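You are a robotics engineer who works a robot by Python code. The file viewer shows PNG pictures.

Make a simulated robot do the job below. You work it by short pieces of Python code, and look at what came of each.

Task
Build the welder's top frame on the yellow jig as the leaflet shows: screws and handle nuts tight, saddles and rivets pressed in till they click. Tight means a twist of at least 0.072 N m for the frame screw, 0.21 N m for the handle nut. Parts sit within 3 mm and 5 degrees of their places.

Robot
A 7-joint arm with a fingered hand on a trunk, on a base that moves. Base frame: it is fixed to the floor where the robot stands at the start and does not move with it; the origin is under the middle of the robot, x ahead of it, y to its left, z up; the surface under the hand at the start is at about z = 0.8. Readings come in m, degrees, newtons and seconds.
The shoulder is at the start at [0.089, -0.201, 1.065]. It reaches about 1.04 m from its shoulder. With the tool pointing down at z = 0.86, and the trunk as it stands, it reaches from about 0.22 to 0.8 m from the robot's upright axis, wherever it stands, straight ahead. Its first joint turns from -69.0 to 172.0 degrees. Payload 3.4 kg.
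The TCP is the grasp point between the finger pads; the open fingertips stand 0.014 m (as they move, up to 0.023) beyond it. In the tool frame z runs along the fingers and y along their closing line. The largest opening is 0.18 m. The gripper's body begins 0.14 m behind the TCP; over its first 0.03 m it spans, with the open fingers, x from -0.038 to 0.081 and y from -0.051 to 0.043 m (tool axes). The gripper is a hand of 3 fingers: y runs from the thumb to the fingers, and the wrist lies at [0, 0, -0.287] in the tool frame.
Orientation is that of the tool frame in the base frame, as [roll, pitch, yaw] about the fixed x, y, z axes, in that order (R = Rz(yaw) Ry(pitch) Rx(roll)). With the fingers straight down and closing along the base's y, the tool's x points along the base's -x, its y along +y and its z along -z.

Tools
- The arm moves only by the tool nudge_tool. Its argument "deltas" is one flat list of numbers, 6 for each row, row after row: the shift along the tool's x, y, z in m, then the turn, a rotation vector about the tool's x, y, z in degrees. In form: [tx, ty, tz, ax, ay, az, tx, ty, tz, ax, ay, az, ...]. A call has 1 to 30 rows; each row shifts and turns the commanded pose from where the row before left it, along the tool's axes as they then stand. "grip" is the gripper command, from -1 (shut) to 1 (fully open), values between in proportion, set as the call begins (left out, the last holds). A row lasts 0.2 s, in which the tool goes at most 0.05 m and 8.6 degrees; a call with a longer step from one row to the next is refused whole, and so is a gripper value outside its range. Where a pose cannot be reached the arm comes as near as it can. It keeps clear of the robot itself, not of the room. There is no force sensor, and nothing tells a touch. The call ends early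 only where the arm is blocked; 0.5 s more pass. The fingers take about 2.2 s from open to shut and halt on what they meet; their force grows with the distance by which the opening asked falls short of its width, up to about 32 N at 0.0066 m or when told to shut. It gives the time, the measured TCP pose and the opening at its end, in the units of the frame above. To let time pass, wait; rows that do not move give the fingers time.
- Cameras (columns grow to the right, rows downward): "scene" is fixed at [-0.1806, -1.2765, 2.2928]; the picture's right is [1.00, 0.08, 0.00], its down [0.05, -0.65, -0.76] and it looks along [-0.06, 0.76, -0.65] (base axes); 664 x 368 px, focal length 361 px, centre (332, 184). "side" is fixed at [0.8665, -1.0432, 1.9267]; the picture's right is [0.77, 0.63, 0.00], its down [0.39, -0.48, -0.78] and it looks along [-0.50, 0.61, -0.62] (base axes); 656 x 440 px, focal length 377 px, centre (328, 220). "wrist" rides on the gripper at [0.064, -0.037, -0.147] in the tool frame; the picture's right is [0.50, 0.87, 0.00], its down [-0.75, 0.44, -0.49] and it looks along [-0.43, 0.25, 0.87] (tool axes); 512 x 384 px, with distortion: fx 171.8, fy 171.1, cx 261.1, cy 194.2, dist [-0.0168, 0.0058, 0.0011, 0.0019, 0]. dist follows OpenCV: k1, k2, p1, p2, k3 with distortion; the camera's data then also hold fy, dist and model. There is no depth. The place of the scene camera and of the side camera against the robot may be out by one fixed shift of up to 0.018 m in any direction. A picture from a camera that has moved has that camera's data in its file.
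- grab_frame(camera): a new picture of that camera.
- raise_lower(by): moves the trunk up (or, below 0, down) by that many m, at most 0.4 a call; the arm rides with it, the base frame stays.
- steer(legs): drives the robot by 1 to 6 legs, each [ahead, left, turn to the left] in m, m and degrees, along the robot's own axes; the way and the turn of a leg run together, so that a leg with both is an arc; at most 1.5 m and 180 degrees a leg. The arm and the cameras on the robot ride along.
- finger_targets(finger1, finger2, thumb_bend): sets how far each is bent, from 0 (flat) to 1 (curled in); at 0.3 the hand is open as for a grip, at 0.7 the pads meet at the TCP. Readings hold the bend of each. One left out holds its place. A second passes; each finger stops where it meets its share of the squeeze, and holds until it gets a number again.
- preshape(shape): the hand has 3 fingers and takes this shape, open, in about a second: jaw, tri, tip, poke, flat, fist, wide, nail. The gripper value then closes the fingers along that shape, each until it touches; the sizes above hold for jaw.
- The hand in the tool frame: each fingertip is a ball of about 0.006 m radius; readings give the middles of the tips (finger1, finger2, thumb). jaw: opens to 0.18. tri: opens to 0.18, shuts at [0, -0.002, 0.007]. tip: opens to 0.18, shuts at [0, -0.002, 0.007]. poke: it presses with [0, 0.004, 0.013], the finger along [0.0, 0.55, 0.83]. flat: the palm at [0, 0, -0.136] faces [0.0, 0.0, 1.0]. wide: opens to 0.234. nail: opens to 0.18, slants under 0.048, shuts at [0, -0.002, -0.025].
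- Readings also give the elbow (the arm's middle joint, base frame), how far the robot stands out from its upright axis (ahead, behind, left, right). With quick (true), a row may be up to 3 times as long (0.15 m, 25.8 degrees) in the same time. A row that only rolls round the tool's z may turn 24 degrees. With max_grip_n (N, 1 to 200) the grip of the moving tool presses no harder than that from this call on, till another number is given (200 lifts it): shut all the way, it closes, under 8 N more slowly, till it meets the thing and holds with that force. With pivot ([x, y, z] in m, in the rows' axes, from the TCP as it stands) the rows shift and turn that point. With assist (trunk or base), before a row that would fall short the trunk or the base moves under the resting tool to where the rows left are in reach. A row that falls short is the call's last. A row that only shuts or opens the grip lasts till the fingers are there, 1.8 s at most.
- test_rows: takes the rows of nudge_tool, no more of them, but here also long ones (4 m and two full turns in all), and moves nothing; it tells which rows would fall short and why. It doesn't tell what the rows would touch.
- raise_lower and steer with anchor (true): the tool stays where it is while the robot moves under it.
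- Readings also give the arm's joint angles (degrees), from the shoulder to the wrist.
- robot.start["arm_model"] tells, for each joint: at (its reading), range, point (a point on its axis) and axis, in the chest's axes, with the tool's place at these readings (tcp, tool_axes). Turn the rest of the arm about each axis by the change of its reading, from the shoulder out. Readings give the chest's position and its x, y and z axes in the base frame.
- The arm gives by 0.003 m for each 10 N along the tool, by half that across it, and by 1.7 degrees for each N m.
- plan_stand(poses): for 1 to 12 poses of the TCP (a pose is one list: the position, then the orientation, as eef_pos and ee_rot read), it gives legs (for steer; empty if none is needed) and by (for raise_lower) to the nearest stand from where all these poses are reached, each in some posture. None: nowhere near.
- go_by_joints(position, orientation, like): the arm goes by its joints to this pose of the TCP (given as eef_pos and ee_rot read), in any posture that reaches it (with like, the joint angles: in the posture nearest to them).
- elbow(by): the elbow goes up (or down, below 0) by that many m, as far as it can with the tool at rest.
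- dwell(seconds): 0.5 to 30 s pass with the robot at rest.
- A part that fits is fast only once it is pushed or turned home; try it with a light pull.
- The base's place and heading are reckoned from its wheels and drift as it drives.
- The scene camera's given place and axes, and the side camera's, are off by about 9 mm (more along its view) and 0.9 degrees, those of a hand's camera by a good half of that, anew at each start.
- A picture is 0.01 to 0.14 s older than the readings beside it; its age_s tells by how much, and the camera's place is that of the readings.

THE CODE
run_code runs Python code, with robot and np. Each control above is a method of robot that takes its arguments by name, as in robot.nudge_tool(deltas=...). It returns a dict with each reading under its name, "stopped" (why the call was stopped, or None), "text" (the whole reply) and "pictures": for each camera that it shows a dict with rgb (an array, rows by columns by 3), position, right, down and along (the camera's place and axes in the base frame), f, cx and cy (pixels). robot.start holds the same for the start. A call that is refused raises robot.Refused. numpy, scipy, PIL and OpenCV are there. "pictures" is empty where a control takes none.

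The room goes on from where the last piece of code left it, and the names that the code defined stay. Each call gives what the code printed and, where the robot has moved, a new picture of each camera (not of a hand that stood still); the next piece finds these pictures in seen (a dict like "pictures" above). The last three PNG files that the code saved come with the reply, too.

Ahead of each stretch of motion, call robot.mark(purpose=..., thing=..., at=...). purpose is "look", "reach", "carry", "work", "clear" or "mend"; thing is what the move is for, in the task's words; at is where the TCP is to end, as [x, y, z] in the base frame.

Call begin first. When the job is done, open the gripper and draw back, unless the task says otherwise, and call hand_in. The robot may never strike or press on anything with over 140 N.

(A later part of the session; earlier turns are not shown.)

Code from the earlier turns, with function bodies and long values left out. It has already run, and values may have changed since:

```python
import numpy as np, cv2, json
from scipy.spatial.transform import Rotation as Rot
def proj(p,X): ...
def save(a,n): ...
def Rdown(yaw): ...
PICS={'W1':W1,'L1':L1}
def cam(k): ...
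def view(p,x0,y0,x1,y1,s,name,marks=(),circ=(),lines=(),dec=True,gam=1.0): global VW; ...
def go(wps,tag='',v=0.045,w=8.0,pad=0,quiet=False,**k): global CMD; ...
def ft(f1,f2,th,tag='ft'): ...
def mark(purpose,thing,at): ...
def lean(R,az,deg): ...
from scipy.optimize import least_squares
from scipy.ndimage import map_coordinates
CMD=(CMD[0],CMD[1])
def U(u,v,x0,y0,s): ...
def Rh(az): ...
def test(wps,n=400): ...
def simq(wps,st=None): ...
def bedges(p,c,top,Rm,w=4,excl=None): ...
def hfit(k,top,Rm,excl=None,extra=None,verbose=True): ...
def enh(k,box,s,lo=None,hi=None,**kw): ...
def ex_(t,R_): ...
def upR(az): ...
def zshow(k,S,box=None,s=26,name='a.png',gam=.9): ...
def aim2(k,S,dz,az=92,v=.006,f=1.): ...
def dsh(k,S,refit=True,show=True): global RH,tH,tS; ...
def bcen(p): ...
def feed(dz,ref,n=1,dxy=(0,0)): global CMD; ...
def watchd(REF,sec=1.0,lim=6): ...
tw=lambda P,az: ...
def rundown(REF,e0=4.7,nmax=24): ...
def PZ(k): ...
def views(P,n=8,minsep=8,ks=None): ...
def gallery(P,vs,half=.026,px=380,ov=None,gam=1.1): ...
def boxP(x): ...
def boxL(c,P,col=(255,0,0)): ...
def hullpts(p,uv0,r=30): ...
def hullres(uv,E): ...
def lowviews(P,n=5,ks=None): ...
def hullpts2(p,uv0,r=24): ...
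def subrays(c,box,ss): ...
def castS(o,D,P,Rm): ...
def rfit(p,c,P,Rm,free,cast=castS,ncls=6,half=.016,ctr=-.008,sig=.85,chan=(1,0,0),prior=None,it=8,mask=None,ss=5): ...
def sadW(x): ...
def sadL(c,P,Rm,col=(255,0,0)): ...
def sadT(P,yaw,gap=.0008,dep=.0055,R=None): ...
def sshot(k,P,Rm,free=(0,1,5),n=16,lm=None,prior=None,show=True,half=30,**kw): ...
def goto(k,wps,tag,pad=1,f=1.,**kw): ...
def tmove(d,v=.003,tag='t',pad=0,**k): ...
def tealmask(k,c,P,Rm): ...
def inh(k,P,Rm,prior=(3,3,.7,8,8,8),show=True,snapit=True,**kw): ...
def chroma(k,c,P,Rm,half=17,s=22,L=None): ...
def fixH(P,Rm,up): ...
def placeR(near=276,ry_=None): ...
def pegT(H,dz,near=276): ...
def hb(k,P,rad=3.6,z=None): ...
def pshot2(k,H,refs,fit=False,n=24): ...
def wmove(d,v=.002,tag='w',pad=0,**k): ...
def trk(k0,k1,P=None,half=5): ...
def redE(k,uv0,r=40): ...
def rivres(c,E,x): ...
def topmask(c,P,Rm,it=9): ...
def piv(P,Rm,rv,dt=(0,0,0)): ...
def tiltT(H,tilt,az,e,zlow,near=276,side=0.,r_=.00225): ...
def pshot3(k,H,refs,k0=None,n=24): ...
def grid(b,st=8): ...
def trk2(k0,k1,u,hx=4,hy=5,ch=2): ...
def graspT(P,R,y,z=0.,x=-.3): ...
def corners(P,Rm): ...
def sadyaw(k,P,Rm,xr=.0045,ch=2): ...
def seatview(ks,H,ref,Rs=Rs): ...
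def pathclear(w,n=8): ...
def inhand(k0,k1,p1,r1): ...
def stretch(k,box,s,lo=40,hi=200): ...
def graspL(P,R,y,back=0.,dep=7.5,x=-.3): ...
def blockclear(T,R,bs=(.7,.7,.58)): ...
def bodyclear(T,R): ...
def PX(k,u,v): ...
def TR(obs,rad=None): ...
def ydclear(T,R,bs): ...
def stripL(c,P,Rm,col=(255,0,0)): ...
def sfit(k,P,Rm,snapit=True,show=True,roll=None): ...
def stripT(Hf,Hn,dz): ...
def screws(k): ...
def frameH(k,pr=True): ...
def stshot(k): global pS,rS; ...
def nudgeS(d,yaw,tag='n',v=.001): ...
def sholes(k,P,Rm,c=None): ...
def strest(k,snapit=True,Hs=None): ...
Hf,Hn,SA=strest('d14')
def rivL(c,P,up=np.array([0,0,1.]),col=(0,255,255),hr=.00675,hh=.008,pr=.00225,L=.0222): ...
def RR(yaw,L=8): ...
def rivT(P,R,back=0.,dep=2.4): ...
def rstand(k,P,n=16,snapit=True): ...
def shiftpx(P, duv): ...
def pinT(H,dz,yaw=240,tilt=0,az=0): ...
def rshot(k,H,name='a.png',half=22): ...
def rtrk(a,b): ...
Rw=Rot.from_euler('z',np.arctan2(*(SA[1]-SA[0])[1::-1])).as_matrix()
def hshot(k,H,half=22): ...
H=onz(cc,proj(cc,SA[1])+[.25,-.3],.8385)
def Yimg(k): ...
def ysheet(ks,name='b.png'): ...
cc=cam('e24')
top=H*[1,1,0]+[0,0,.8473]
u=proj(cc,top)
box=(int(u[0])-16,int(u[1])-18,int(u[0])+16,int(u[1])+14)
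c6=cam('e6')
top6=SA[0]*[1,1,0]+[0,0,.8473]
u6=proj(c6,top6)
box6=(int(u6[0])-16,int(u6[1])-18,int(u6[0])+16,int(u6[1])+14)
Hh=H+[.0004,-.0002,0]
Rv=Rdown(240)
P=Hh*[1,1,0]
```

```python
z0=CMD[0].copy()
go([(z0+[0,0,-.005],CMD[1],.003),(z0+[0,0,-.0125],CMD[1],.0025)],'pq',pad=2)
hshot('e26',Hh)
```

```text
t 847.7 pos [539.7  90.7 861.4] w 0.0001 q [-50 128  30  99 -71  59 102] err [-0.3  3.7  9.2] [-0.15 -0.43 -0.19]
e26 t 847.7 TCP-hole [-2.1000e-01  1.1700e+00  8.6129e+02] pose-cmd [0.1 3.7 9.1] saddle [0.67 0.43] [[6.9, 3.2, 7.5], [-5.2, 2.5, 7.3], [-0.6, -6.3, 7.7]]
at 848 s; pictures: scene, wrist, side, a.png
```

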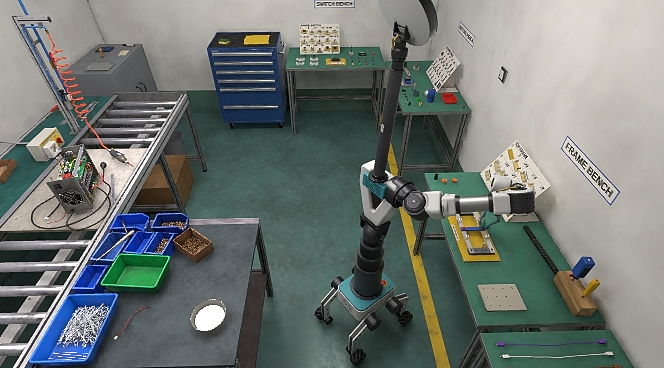

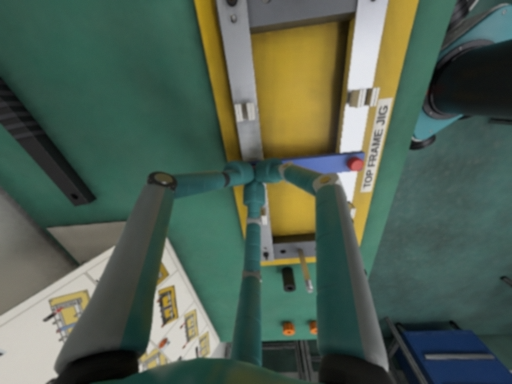

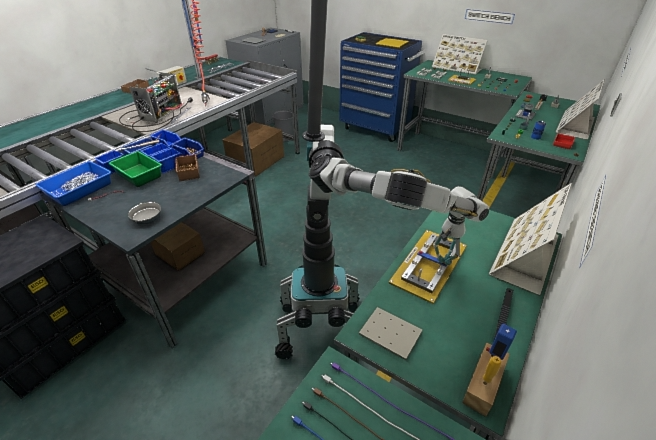

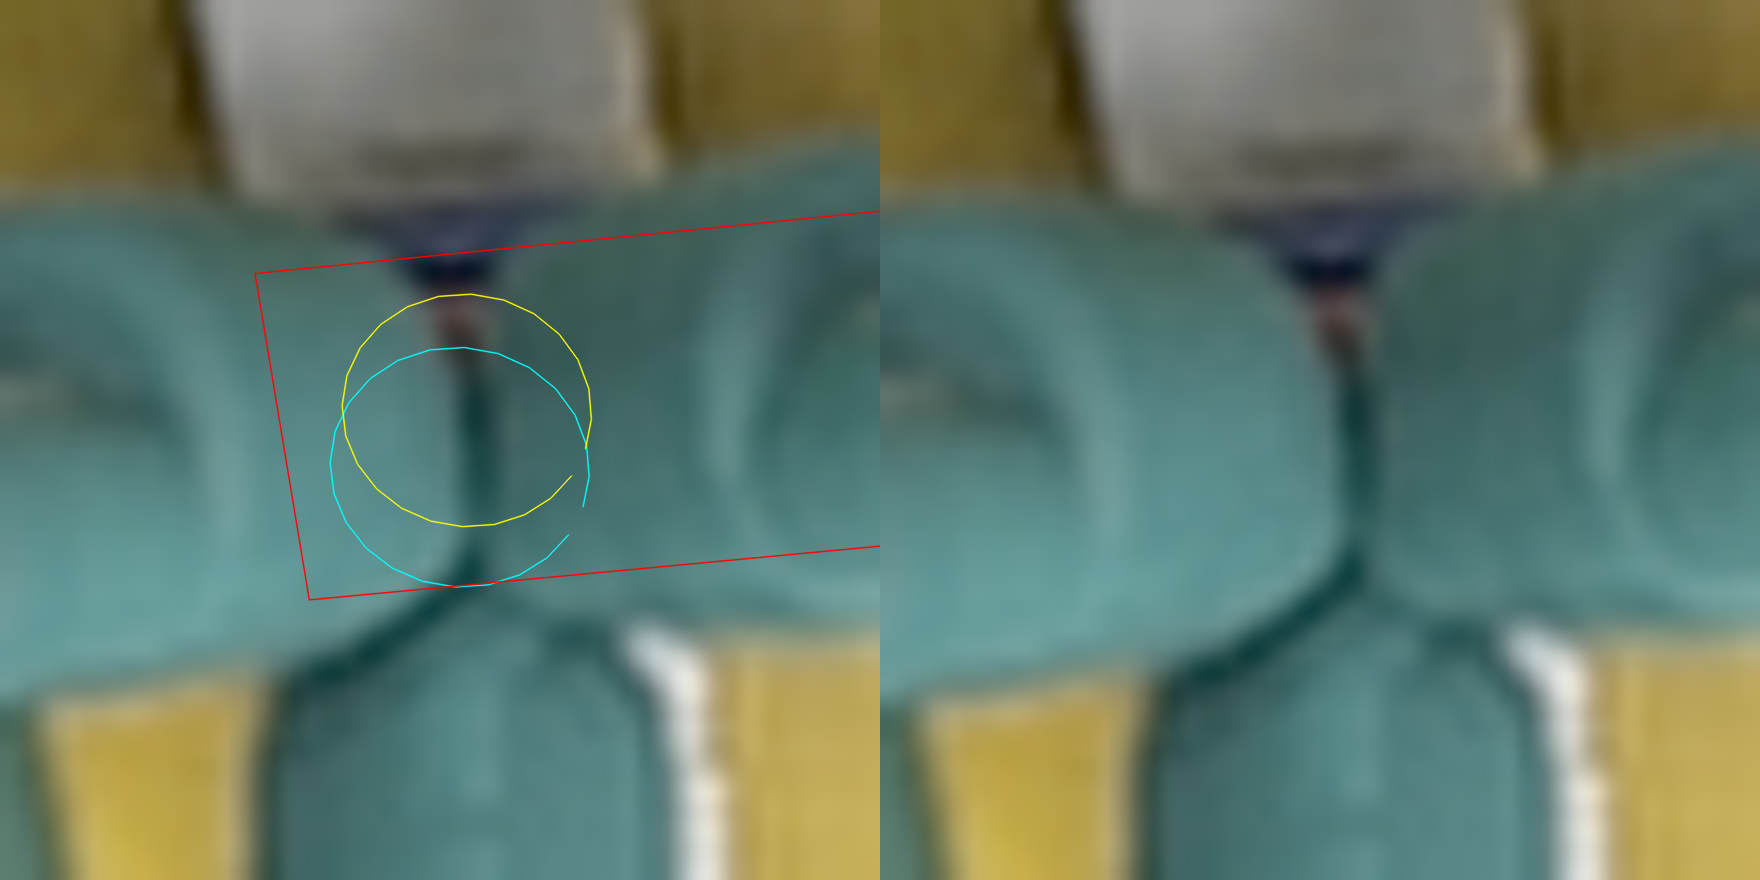

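```python
go([(z0+[0,0,-.0025],CMD[1],.005)],'pq',quiet=True)
ft(.655,.655,.655)
go([(z0+[0,-.0005,-.0125],CMD[1],.005)],'pq',pad=1)
hshot('e27',Hh)
```

```text
t 849.8 None w 0.0153 bend [0.65, 0.65, 0.65] tips [[14.6, 9.7, 6.6], [-14.4, 8.8, 7.4], [0.0, -17.9, 6.9]] err [-1.2  3.1  0.2]
t 850.8 pos [540.1  89.7 854. ] w 0.0152 q [-50 128  29 100 -71  58 102] err [0.1 3.2 1.8] [-0.15 -0.43 -0.09]
e27 t 850.8 TCP-hole [-5.3000e-01 -5.2000e-01  8.5392e+02] pose-cmd [-0.3  2.5  1.7] saddle [0.43 0.7 ] [[14.6, 9.7, 6.6], [-14.4, 8.8, 7.4], [0.0, -17.9, 6.9]]
at 851 s; pictures: scene, wrist, side, a.png
```

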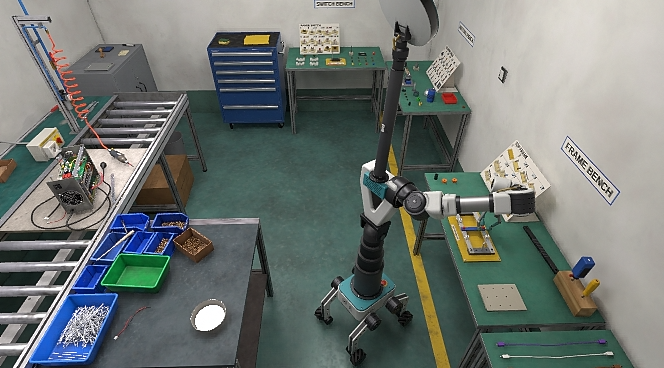

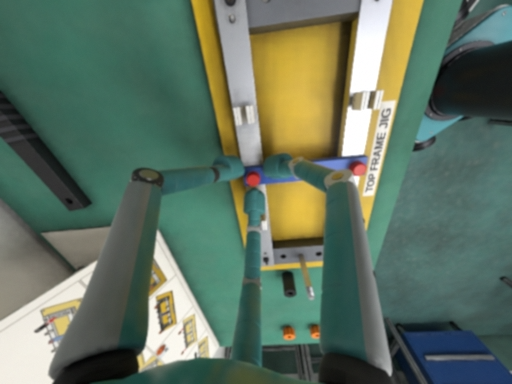

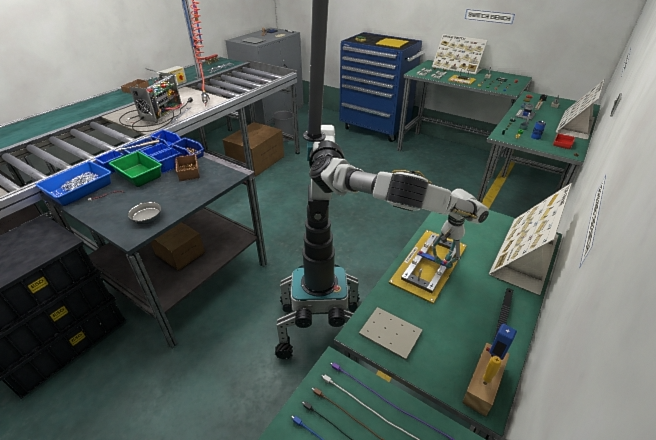

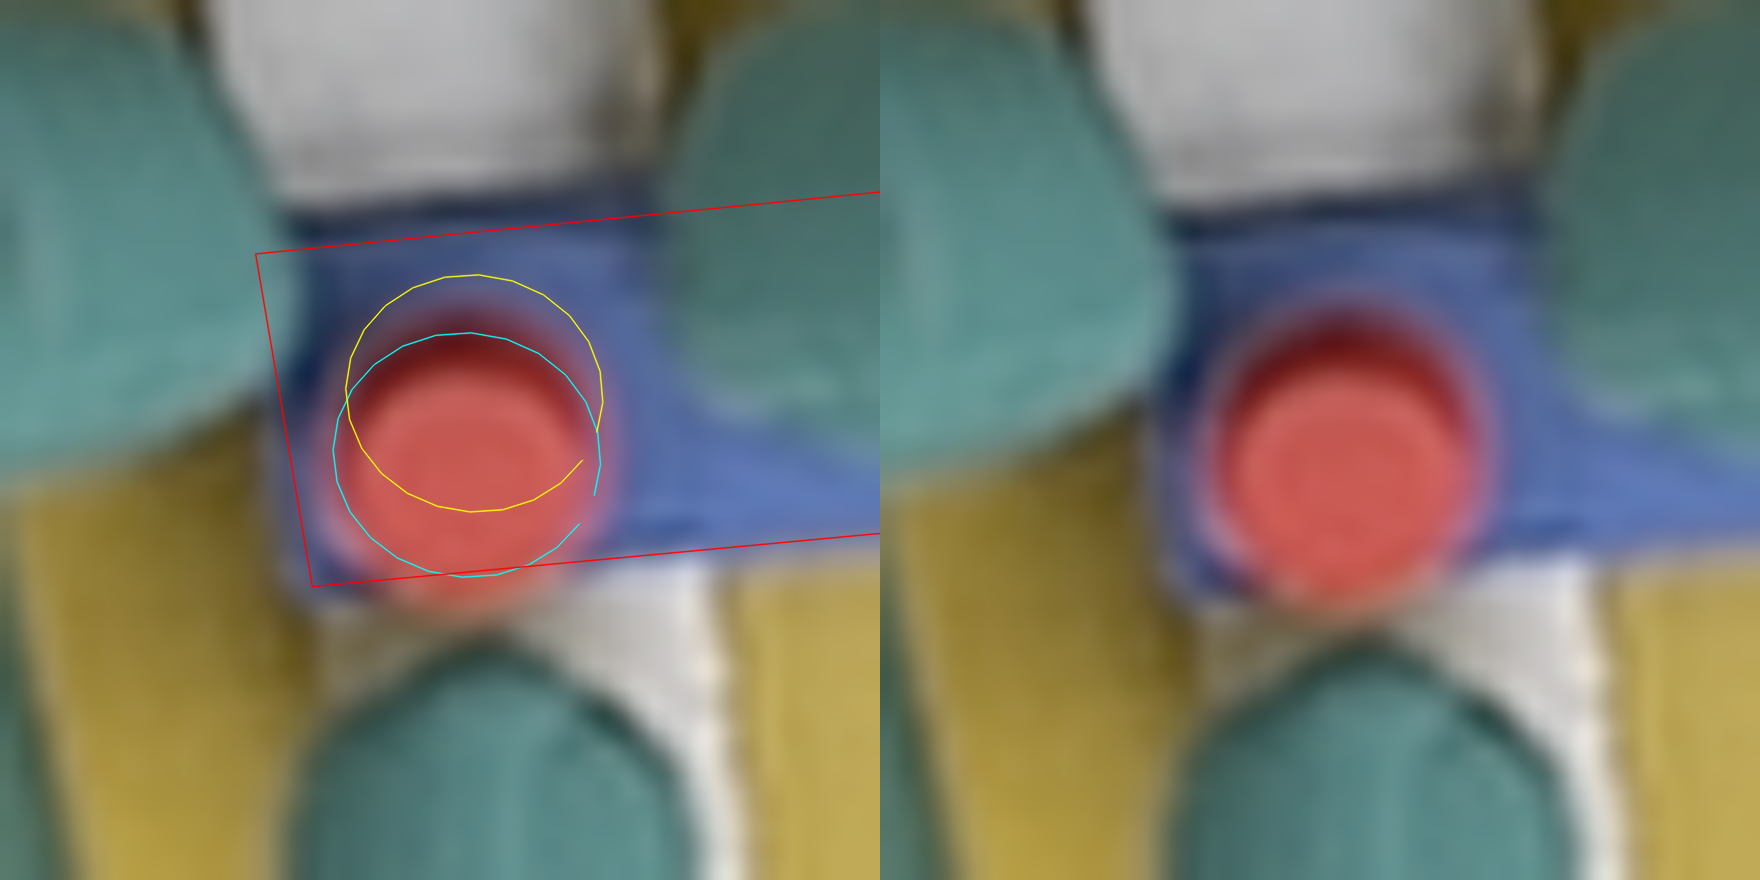

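```python
ft(.688,.688,.688)
hshot('e28',Hh)
z1=CMD[0].copy()
go([(z1+[0,0,.005],CMD[1],.0015)],'pull',pad=1)
hshot('e29',Hh)
ims=[]
for k,hh in [('e9',SA[0]),('e27',Hh),('e28',Hh),('e29',Hh)]:
    cc=cam(k); top=hh*[1,1,0]+[0,0,.8473]; u=proj(cc,top); box=(int(u[0])-16,int(u[1])-18,int(u[0])+16,int(u[1])+14)
    ims.append(view(PICS[k],*box,14,None,gam=.7,lines=rivL(cc,top)[:2]+stripL(cc,(SA[0]+SA[1])/2,Rw)[:1]))
save(np.hstack(ims),'a.png')
```

```text
t 852.1 None w 0.0041 bend [0.68, 0.67, 0.68] tips [[9.5, 5.4, 7.3], [-11.4, 7.1, 7.9], [-0.1, -11.2, 6.9]] err [0.3 3.3 1.8]
e28 t 852.1 TCP-hole [-3.4000e-01 -4.3000e-01  8.5389e+02] pose-cmd [-0.1  2.6  1.7] saddle [0.47 0.43] [[9.5, 5.4, 7.3], [-11.4, 7.1, 7.9], [-0.1, -11.2, 6.9]]
t 853.7 pos [540.8  89.7 859.1] w 0.0037 q [-49 128  29  99 -71  59 102] err [0.8 3.2 1.9] [-0.01 -0.39 -0.09]
e29 t 853.7 TCP-hole [ 4.0000e-01 -6.3000e-01  8.5888e+02] pose-cmd [0.7 2.4 1.7] saddle [ 0.55 -0.11] [[9.4, 4.5, 6.6], [-9.1, 7.3, 7.6], [-0.6, -9.9, 7.7]]
at 854 s; pictures: scene, wrist, side, a.png
```

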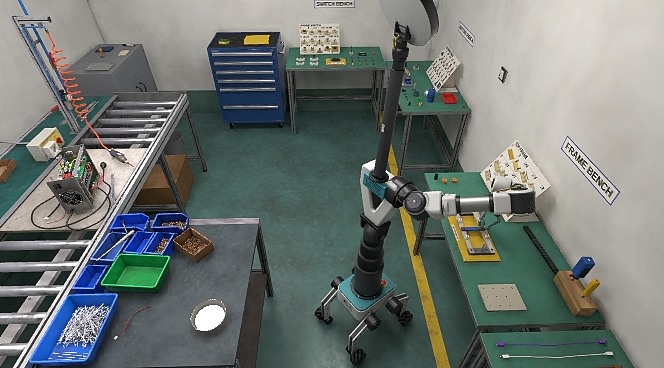

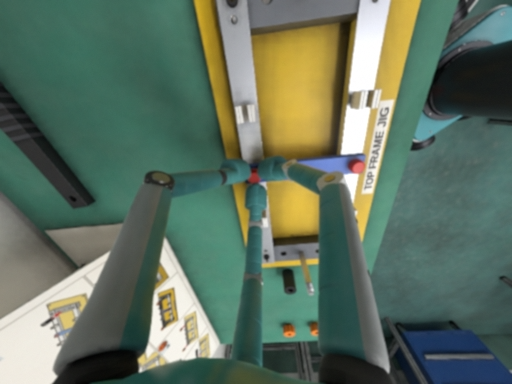

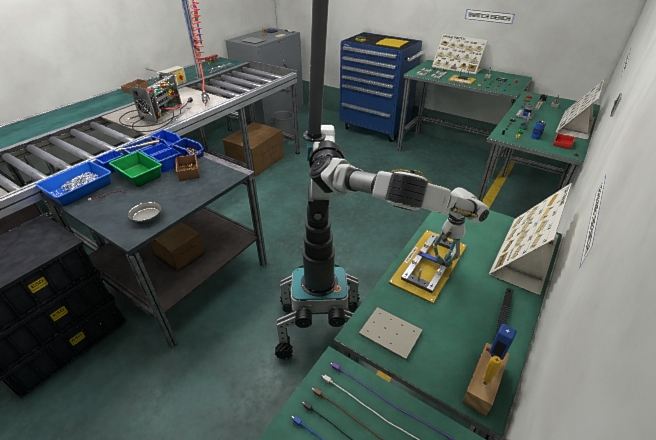

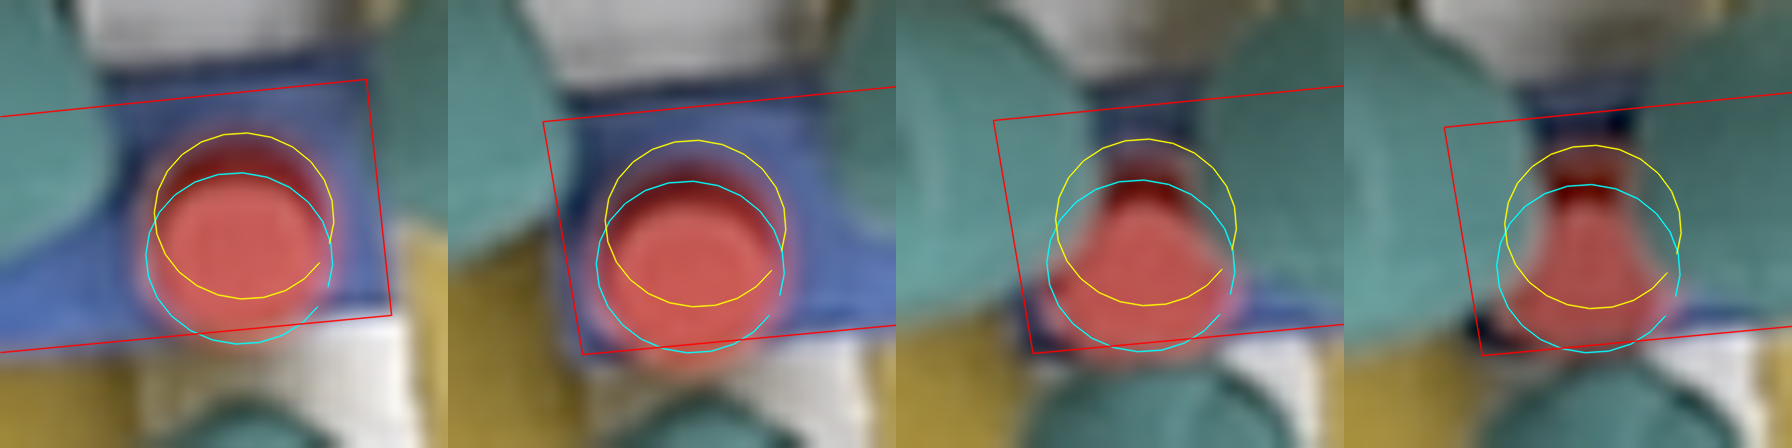

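```python
def views2(P,n=5,minsep=10,ks=None,skip=()):
    L=[]
    for k in (ks or PICS):
        if k in skip: continue
        try: cc=cam(k)
        except Exception: continue
        d=P-cc['position']
        if d@cc['along']<.03: continue
        uv=proj(cc,P)
        if not(14<uv[0]<498 and 14<uv[1]<370): continue
        im=PICS[k]['rgb'][int(uv[1])-3:int(uv[1])+4,int(uv[0])-3:int(uv[0])+4].astype(float).mean((0,1))
        fing=(im[2]>im[0]+18 and im[1]>im[0]+18 and im[1]-im[2]<12)
        if fing: continue
        L.append((np.linalg.norm(d)*(d@cc['along']/np.linalg.norm(d)),k,uv,d/np.linalg.norm(d),0))
    L.sort(key=lambda t:t[0]); out=[]
    for t in L:
        if all(np.degrees(np.arccos(np.clip(t[3]@o[3],-1,1)))>minsep for o in out): out.append(t)
        if len(out)==n: break
    return out
S0=np.array([.485,.305,.8185]); S1=np.array([.3594,.530,.8185]); N0=np.array([.4695,.5067,.811]); N1=np.array([.4059,.4978,.811])
rows=[]
for P in (S0,S1,N0,N1):
    ims,_=gallery(P,views2(P,5),half=.03,px=380,gam=.7); ims+= [np.zeros_like(ims[0])]*(5-len(ims)); rows.append(np.hstack(ims))
save(np.vstack(rows[:2]),'a.png'); save(np.vstack(rows[2:]),'b.png')
Cs=np.array([.5035,-.0524,.86]); Ds=np.array([.4738,.2205,.86]); rows=[]
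for P in (Cs,Ds):
    ims,_=gallery(P,views2(P,5,15),half=.045,px=380,gam=.8); ims+= [np.zeros_like(ims[0])]*(5-len(ims)); rows.append(np.hstack(ims))
save(np.vstack(rows),'c.png')
```

```text
at 854 s; pictures: a.png, b.png, c.png
```

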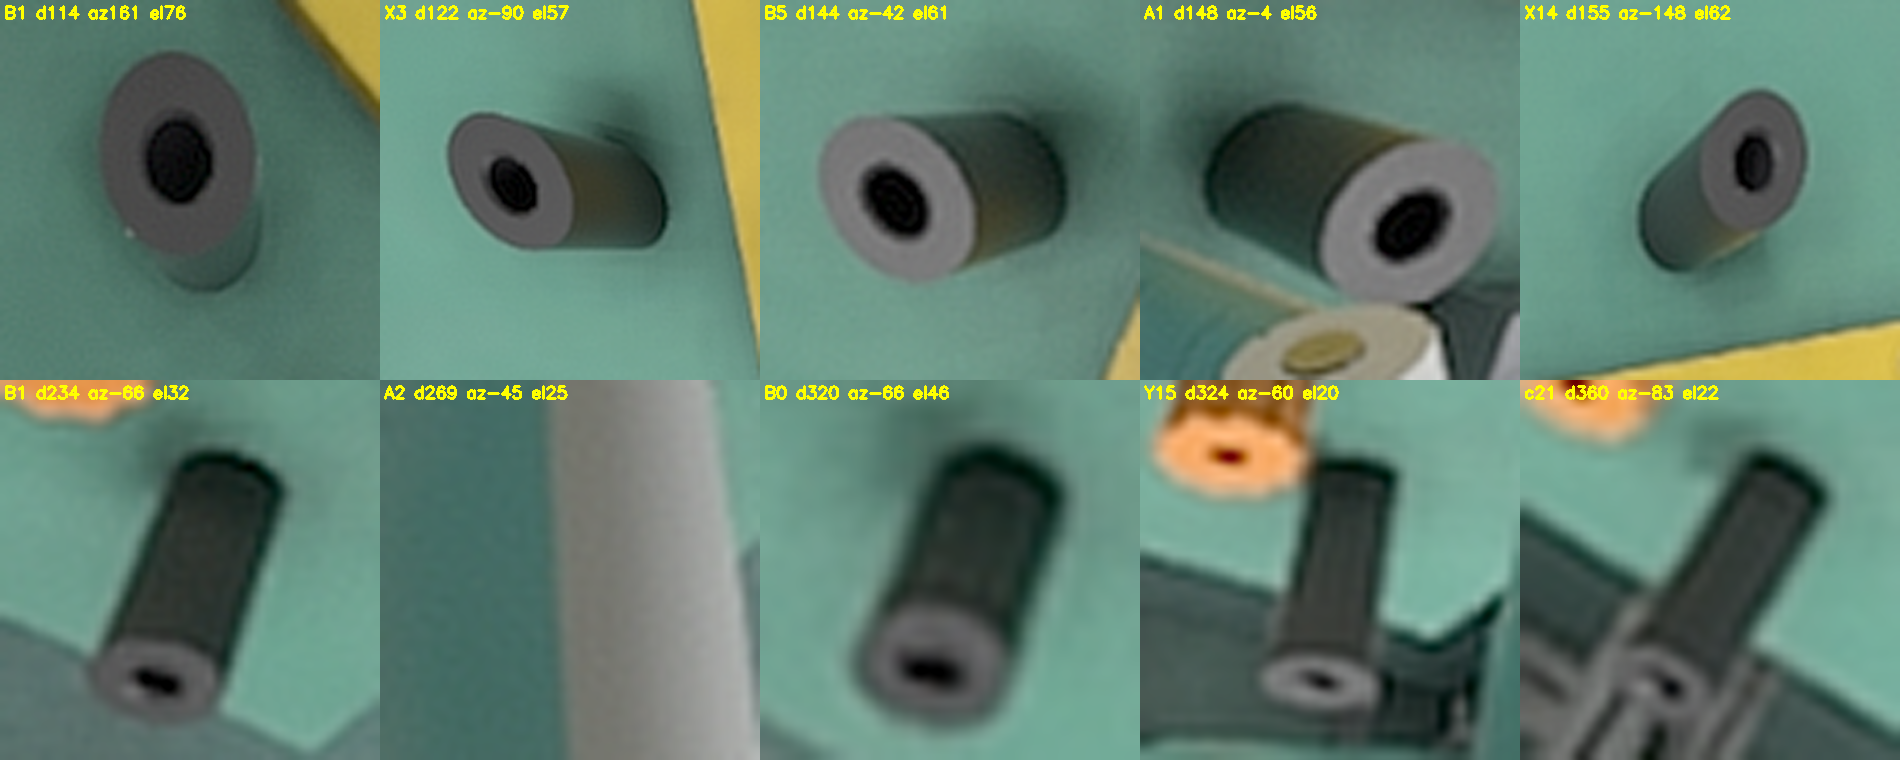

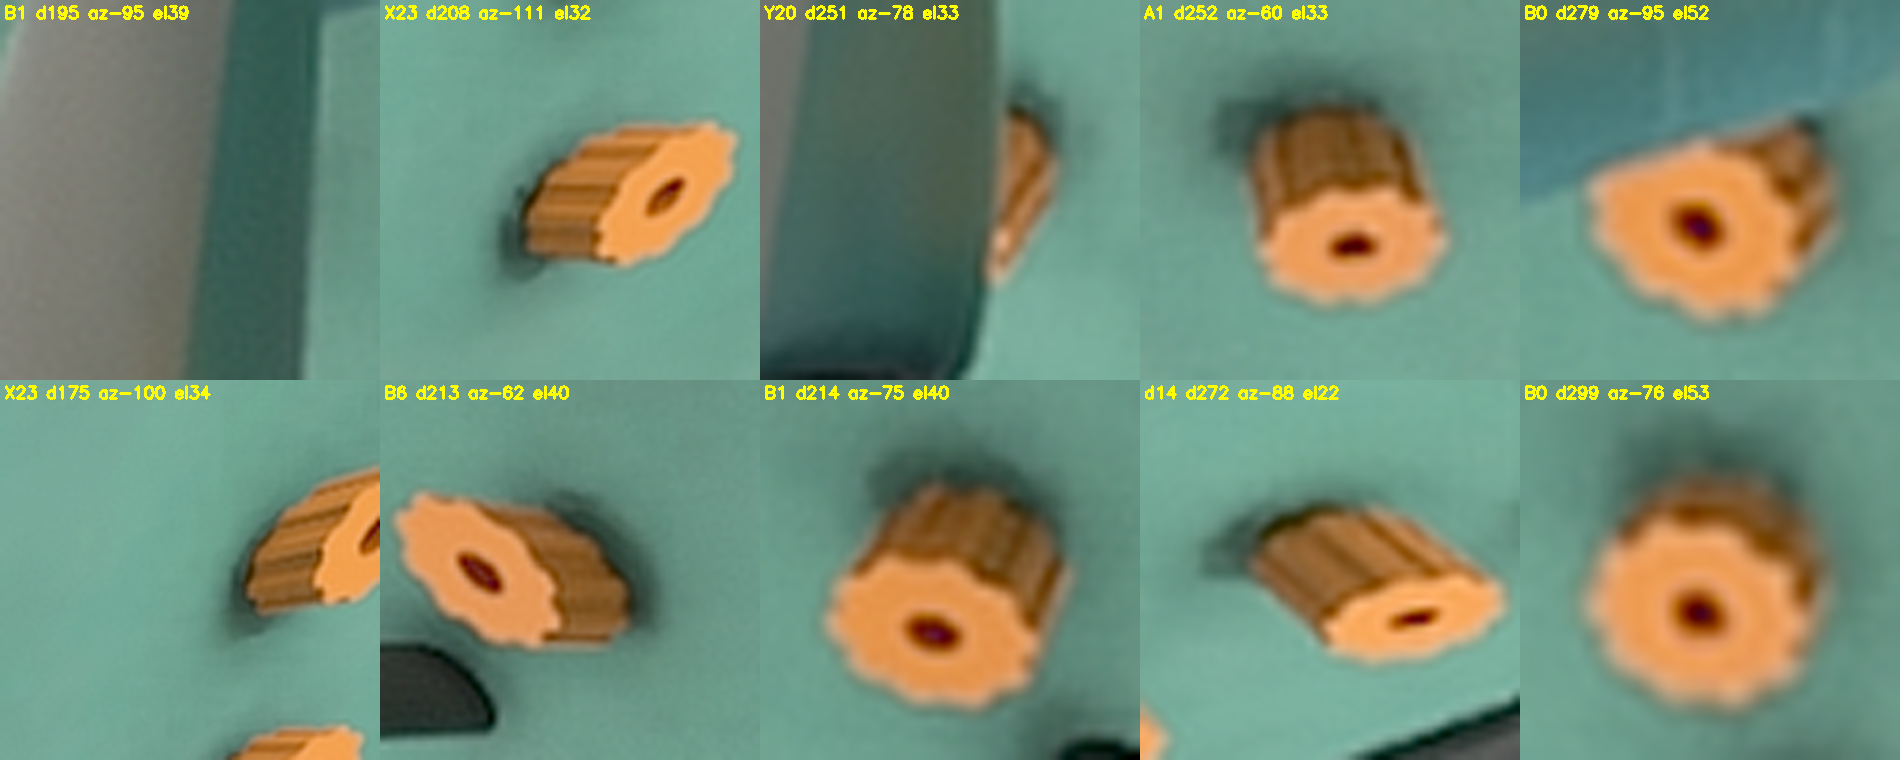

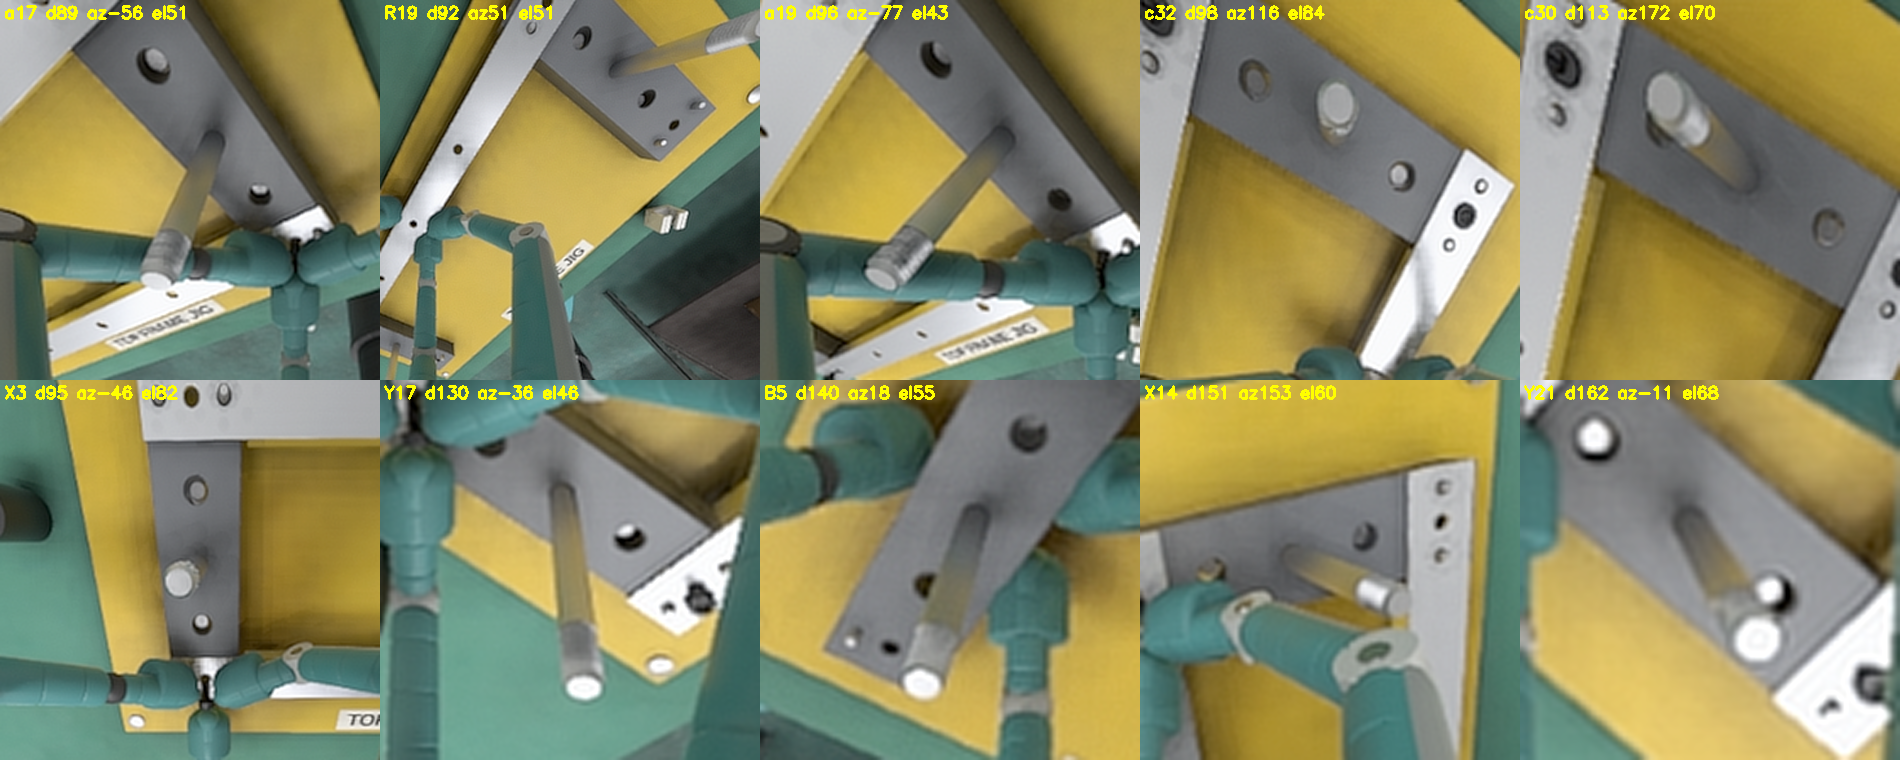

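```python
def circ3(P,up,r,n=48):
    up=up/np.linalg.norm(up); a=np.cross(up,[0,1,0] if abs(up[1])<.9 else [1,0,0]); a/=np.linalg.norm(a); b=np.cross(up,a); t=np.linspace(0,2*np.pi,n,endpoint=False)
    return P+r*(np.cos(t)[:,None]*a+np.sin(t)[:,None]*b), np.cos(t)[:,None]*a+np.sin(t)[:,None]*b
def cylcurves(cc,top,up,r,L,ri=None,parts='tisb',s0=.0,s1=1.,n=40):
    """list of (name, 3D points, 3D outward normals)"""
    o=[]; up=up/np.linalg.norm(up)
    if 't' in parts: o.append(('t',*circ3(top,up,r,n)))
    if 'i' in parts and ri: o.append(('i',*circ3(top,up,ri,n//2)))
    v=cc['position']-top; v=v-up*(v@up); D=np.linalg.norm(v); v/=D; w=np.cross(up,v)
    if D>r*1.1:
        ca=r/D; sa=np.sqrt(1-ca*ca)
        if 's' in parts:
            for sg in(1,-1):
                nn=v*ca+sg*w*sa; s=np.linspace(s0,s1,14)[:,None]; o.append(('s',top+nn*r-up*L*s,np.tile(nn,(14,1))))
        if 'b' in parts:
            t=np.linspace(-1,1,16)[:,None]*np.arccos(ca)*.9; nn=v*np.cos(t)+w*np.sin(t); o.append(('b',top-up*L+nn*r,nn))
    return o
def efit(ks,model,x0,free,camf=cam,rng=(2.5,1.5,1.2,1.),chan=None,thr=4,mask=None,prior=None,verbose=True):
    """model(cc,x)->curves; fits x[free] (mm, deg) to the strongest edges near the curves"""
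    x=np.array(x0,float); C={k:camf(k) for k in ks}; free=list(free)
    IM={k:(PICS[k]['f32']@np.array(chan if chan is not None else [.299,.587,.114])).astype(np.float32) for k in ks}
    def pts(k,x):
        cv=model(C[k],x); P=np.vstack([q[1] for q in cv]); N=np.vstack([q[2] for q in cv]); return P,N,np.concatenate([[q[0]]*len(q[1]) for q in cv])
    for rg in rng:
        OB={}
        for k in ks:
            cv=model(C[k],x); U_=[];Nn=[]
            for nm,P,N in cv:
                uv=proj(C[k],P); t=np.gradient(uv,axis=0); n=np.c_[t[:,1],-t[:,0]]; n/=np.linalg.norm(n,axis=1,keepdims=True)+1e-9; n*=np.sign(((proj(C[k],P+N*1e-4)-uv)*n).sum(1))[:,None]; U_.append(uv); Nn.append(n)
            uv=np.vstack(U_); n=np.vstack(Nn); s=np.arange(-rg-.5,rg+.51,.1); Q=uv[:,None]+n[:,None]*s[None,:,None]
            pr=map_coordinates(IM[k],[Q[...,1],Q[...,0]],order=3,mode='nearest'); g=np.abs(pr[:,10:]-pr[:,:-10]); sm=s[5:-5]; i=g.argmax(1); gm=g.max(1)
            good=(gm>thr)&(i>0)&(i<len(sm)-1)&(uv[:,0]>2)&(uv[:,0]<509)&(uv[:,1]>2)&(uv[:,1]<381)
            E=uv+n*sm[i][:,None]
            if mask is not None: good&=mask(k,E)
            OB[k]=(E,n,good,np.minimum(gm/15,1))
        def res(z):
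            y=x.copy(); y[free]=z; o=[]
            for k in ks:
                E,n,gd,w=OB[k]; uv=proj(C[k],pts(k,y)[0]); o.append((((E-uv)*n).sum(1)*w)[gd] if len(uv)==len(E) else np.zeros(gd.sum()))
            if prior: o.append(np.array([(y[j]-m)/s_*.3 for j,(m,s_) in prior.items()]))
            return np.concatenate(o)
        r=least_squares(res,x[free],loss='cauchy',f_scale=.3,diff_step=None,x_scale=1.); x[free]=r.x
    sd=np.sqrt(np.diag(np.linalg.pinv(r.jac.T@r.jac)))*.3
    if verbose: print(np.round(x,2),'sd',np.round(sd,2),'n',len(r.fun),'med',np.round(np.median(np.abs(r.fun)),2))
    return x,OB
def upv(a,b): v=np.array([np.tan(np.radians(a)),np.tan(np.radians(b)),1]); return v/np.linalg.norm(v)
def spM(cc,x,parts='tisb'): return cylcurves(cc,x[:3]*1e-3,upv(x[3],x[4]),x[5]/2e3,x[7]*1e-3,x[6]/2e3,parts,.1,.9)
def cvl(cc,cv,col=(0,255,255)): return [(proj(cc,np.vstack([q[1],q[1][:1]]) if q[0] in 'ti' else q[1]),col) for q in cv]
ks=['B1','X3','B5','A1','X14']
xs0,_=efit(ks,spM,[485,305,836,0,0,19,8,35],[0,1,2,5,6,7],rng=(4,3,2,1.5,1))
ims,_=gallery(S0,[t for t in views2(S0,5)],half=.03,px=380,gam=.7,ov=lambda cc:cvl(cc,spM(cc,xs0))); save(np.hstack(ims),'a.png')
for k in ks: efit([k],spM,xs0,[0,1,5,6])
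```

```text
[485.29 304.97 836.02   0.     0.    21.57   9.53  35.79] sd [0.03 0.03 0.07 0.05 0.08 0.21] n 444 med 0.2
[485.18 305.02 836.02   0.     0.    21.74   9.87  35.79] sd [0.06 0.05 0.09 0.13] n 72 med 0.07
[485.1  305.15 836.02   0.     0.    21.55   9.52  35.79] sd [0.04 0.05 0.06 0.16] n 90 med 0.17
[485.51 304.8  836.02   0.     0.    21.58   9.65  35.79] sd [0.07 0.05 0.1  0.13] n 101 med 0.14
[485.3  305.02 836.02   0.     0.    21.64   9.44  35.79] sd [0.09 0.06 0.14 0.14] n 92 med 0.21
[485.55 304.81 836.02   0.     0.    21.56   8.79  35.79] sd [0.06 0.05 0.09 0.18] n 92 med 0.1
at 854 s; pictures: a.png
```

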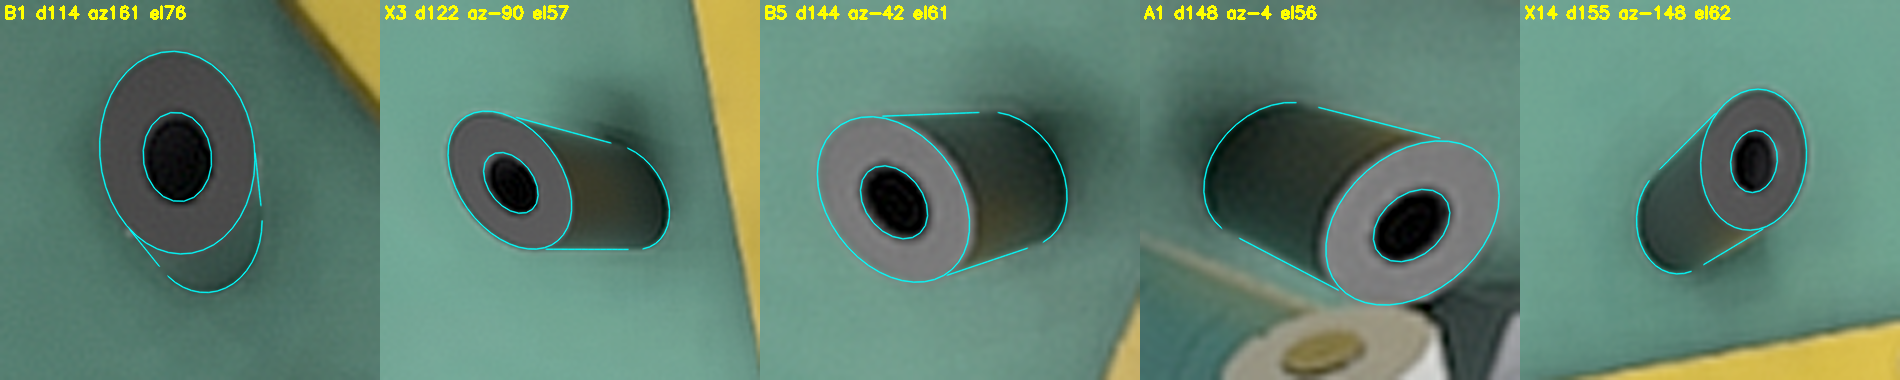

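```python
def stM(cc,x):  # x,y,ztop,dia_top_face,dia_thread,dia_shank
    P=x[:3]*1e-3; up=np.array([0,0,1.])
    return cylcurves(cc,P,up,x[3]/2e3,.01,None,'t',n=24)+cylcurves(cc,P,up,x[4]/2e3,.014,None,'s',.15,.9)+cylcurves(cc,P,up,x[5]/2e3,.062,None,'s',.35,.95)
kC=['a17','a19','c32','c30','c28','d8']; kD=['X3','Y17','X14','Y21']
xC,_=efit(['a17','a19','c32','c30'],stM,[503.5,-52.4,889.8,7,8,7.5],range(6),rng=(4,3,2,1.5,1))
xD,_=efit(kD,stM,[473.8,220.5,889.8,7,8,7.5],range(6),rng=(4,3,2,1.5,1))
def gal(P,ks,half,ov,px=380,gam=.8):
    return gallery(P,[(np.linalg.norm(P-cam(k)['position']),k,proj(cam(k),P),(P-cam(k)['position'])/np.linalg.norm(P-cam(k)['position']),0) for k in ks],half=half,px=px,gam=gam,ov=ov)[0]
a=np.hstack(gal(xC[:3]*1e-3-[0,0,.008],['a17','a19','c32','c30'],.012,lambda cc:cvl(cc,stM(cc,xC)),460))
b=np.hstack(gal(xD[:3]*1e-3-[0,0,.008],kD,.012,lambda cc:cvl(cc,stM(cc,xD)),460))
save(np.vstack([a,b]),'a.png')
def nuM(cc,x,parts='tisb'): return cylcurves(cc,x[:3]*1e-3,upv(x[3],x[4]),x[5]/2e3,x[7]*1e-3,x[6]/2e3,parts,.1,.9)
RG=[1,-1,0]
xn0,_=efit(['X23','A1','B0'],nuM,[469.5,506.7,820,0,0,30,8,19],[0,1,2,5,6,7],rng=(4,3,2,1.5,1),chan=[1,0,0])
xn1,_=efit(['B6','B1','B0'],nuM,[405.9,497.8,820,0,0,30,8,19],[0,1,2,5,6,7],rng=(4,3,2,1.5,1),chan=[1,0,0])
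xs1,_=efit(['B1','B0','Y15'],spM,[359.4,530,836,0,0,21.6,9.5,35.5],[0,1],rng=(4,3,2,1.5,1))
save(np.vstack([np.hstack(gal(N0,['X23','A1','B0'],.025,lambda cc:cvl(cc,nuM(cc,xn0)),460)),np.hstack(gal(N1,['B6','B1','B0'],.025,lambda cc:cvl(cc,nuM(cc,xn1)),460))]),'b.png')
```

```text
[502.63 -51.93 891.34   6.2    7.9    7.78] sd [0.03 0.03 0.06 0.07 0.06 0.07] n 260 med 0.25
[474.2  220.29 891.4    6.12   8.03   7.84] sd [0.04 0.03 0.08 0.05 0.08 0.09] n 240 med 0.12
[469.6  506.77 819.9    0.     0.    27.99   6.91  13.59] sd [0.07 0.15 0.13 0.13 0.21 0.18] n 260 med 0.24
[405.99 497.68 820.79   0.     0.    28.12   6.94  13.42] sd [0.12 0.33 0.31 0.14 0.15 0.21] n 274 med 0.23
[359.54 530.88 836.     0.     0.    21.6    9.5   35.5 ] sd [0.11 0.13] n 284 med 0.27
at 854 s; pictures: a.png, b.png
```

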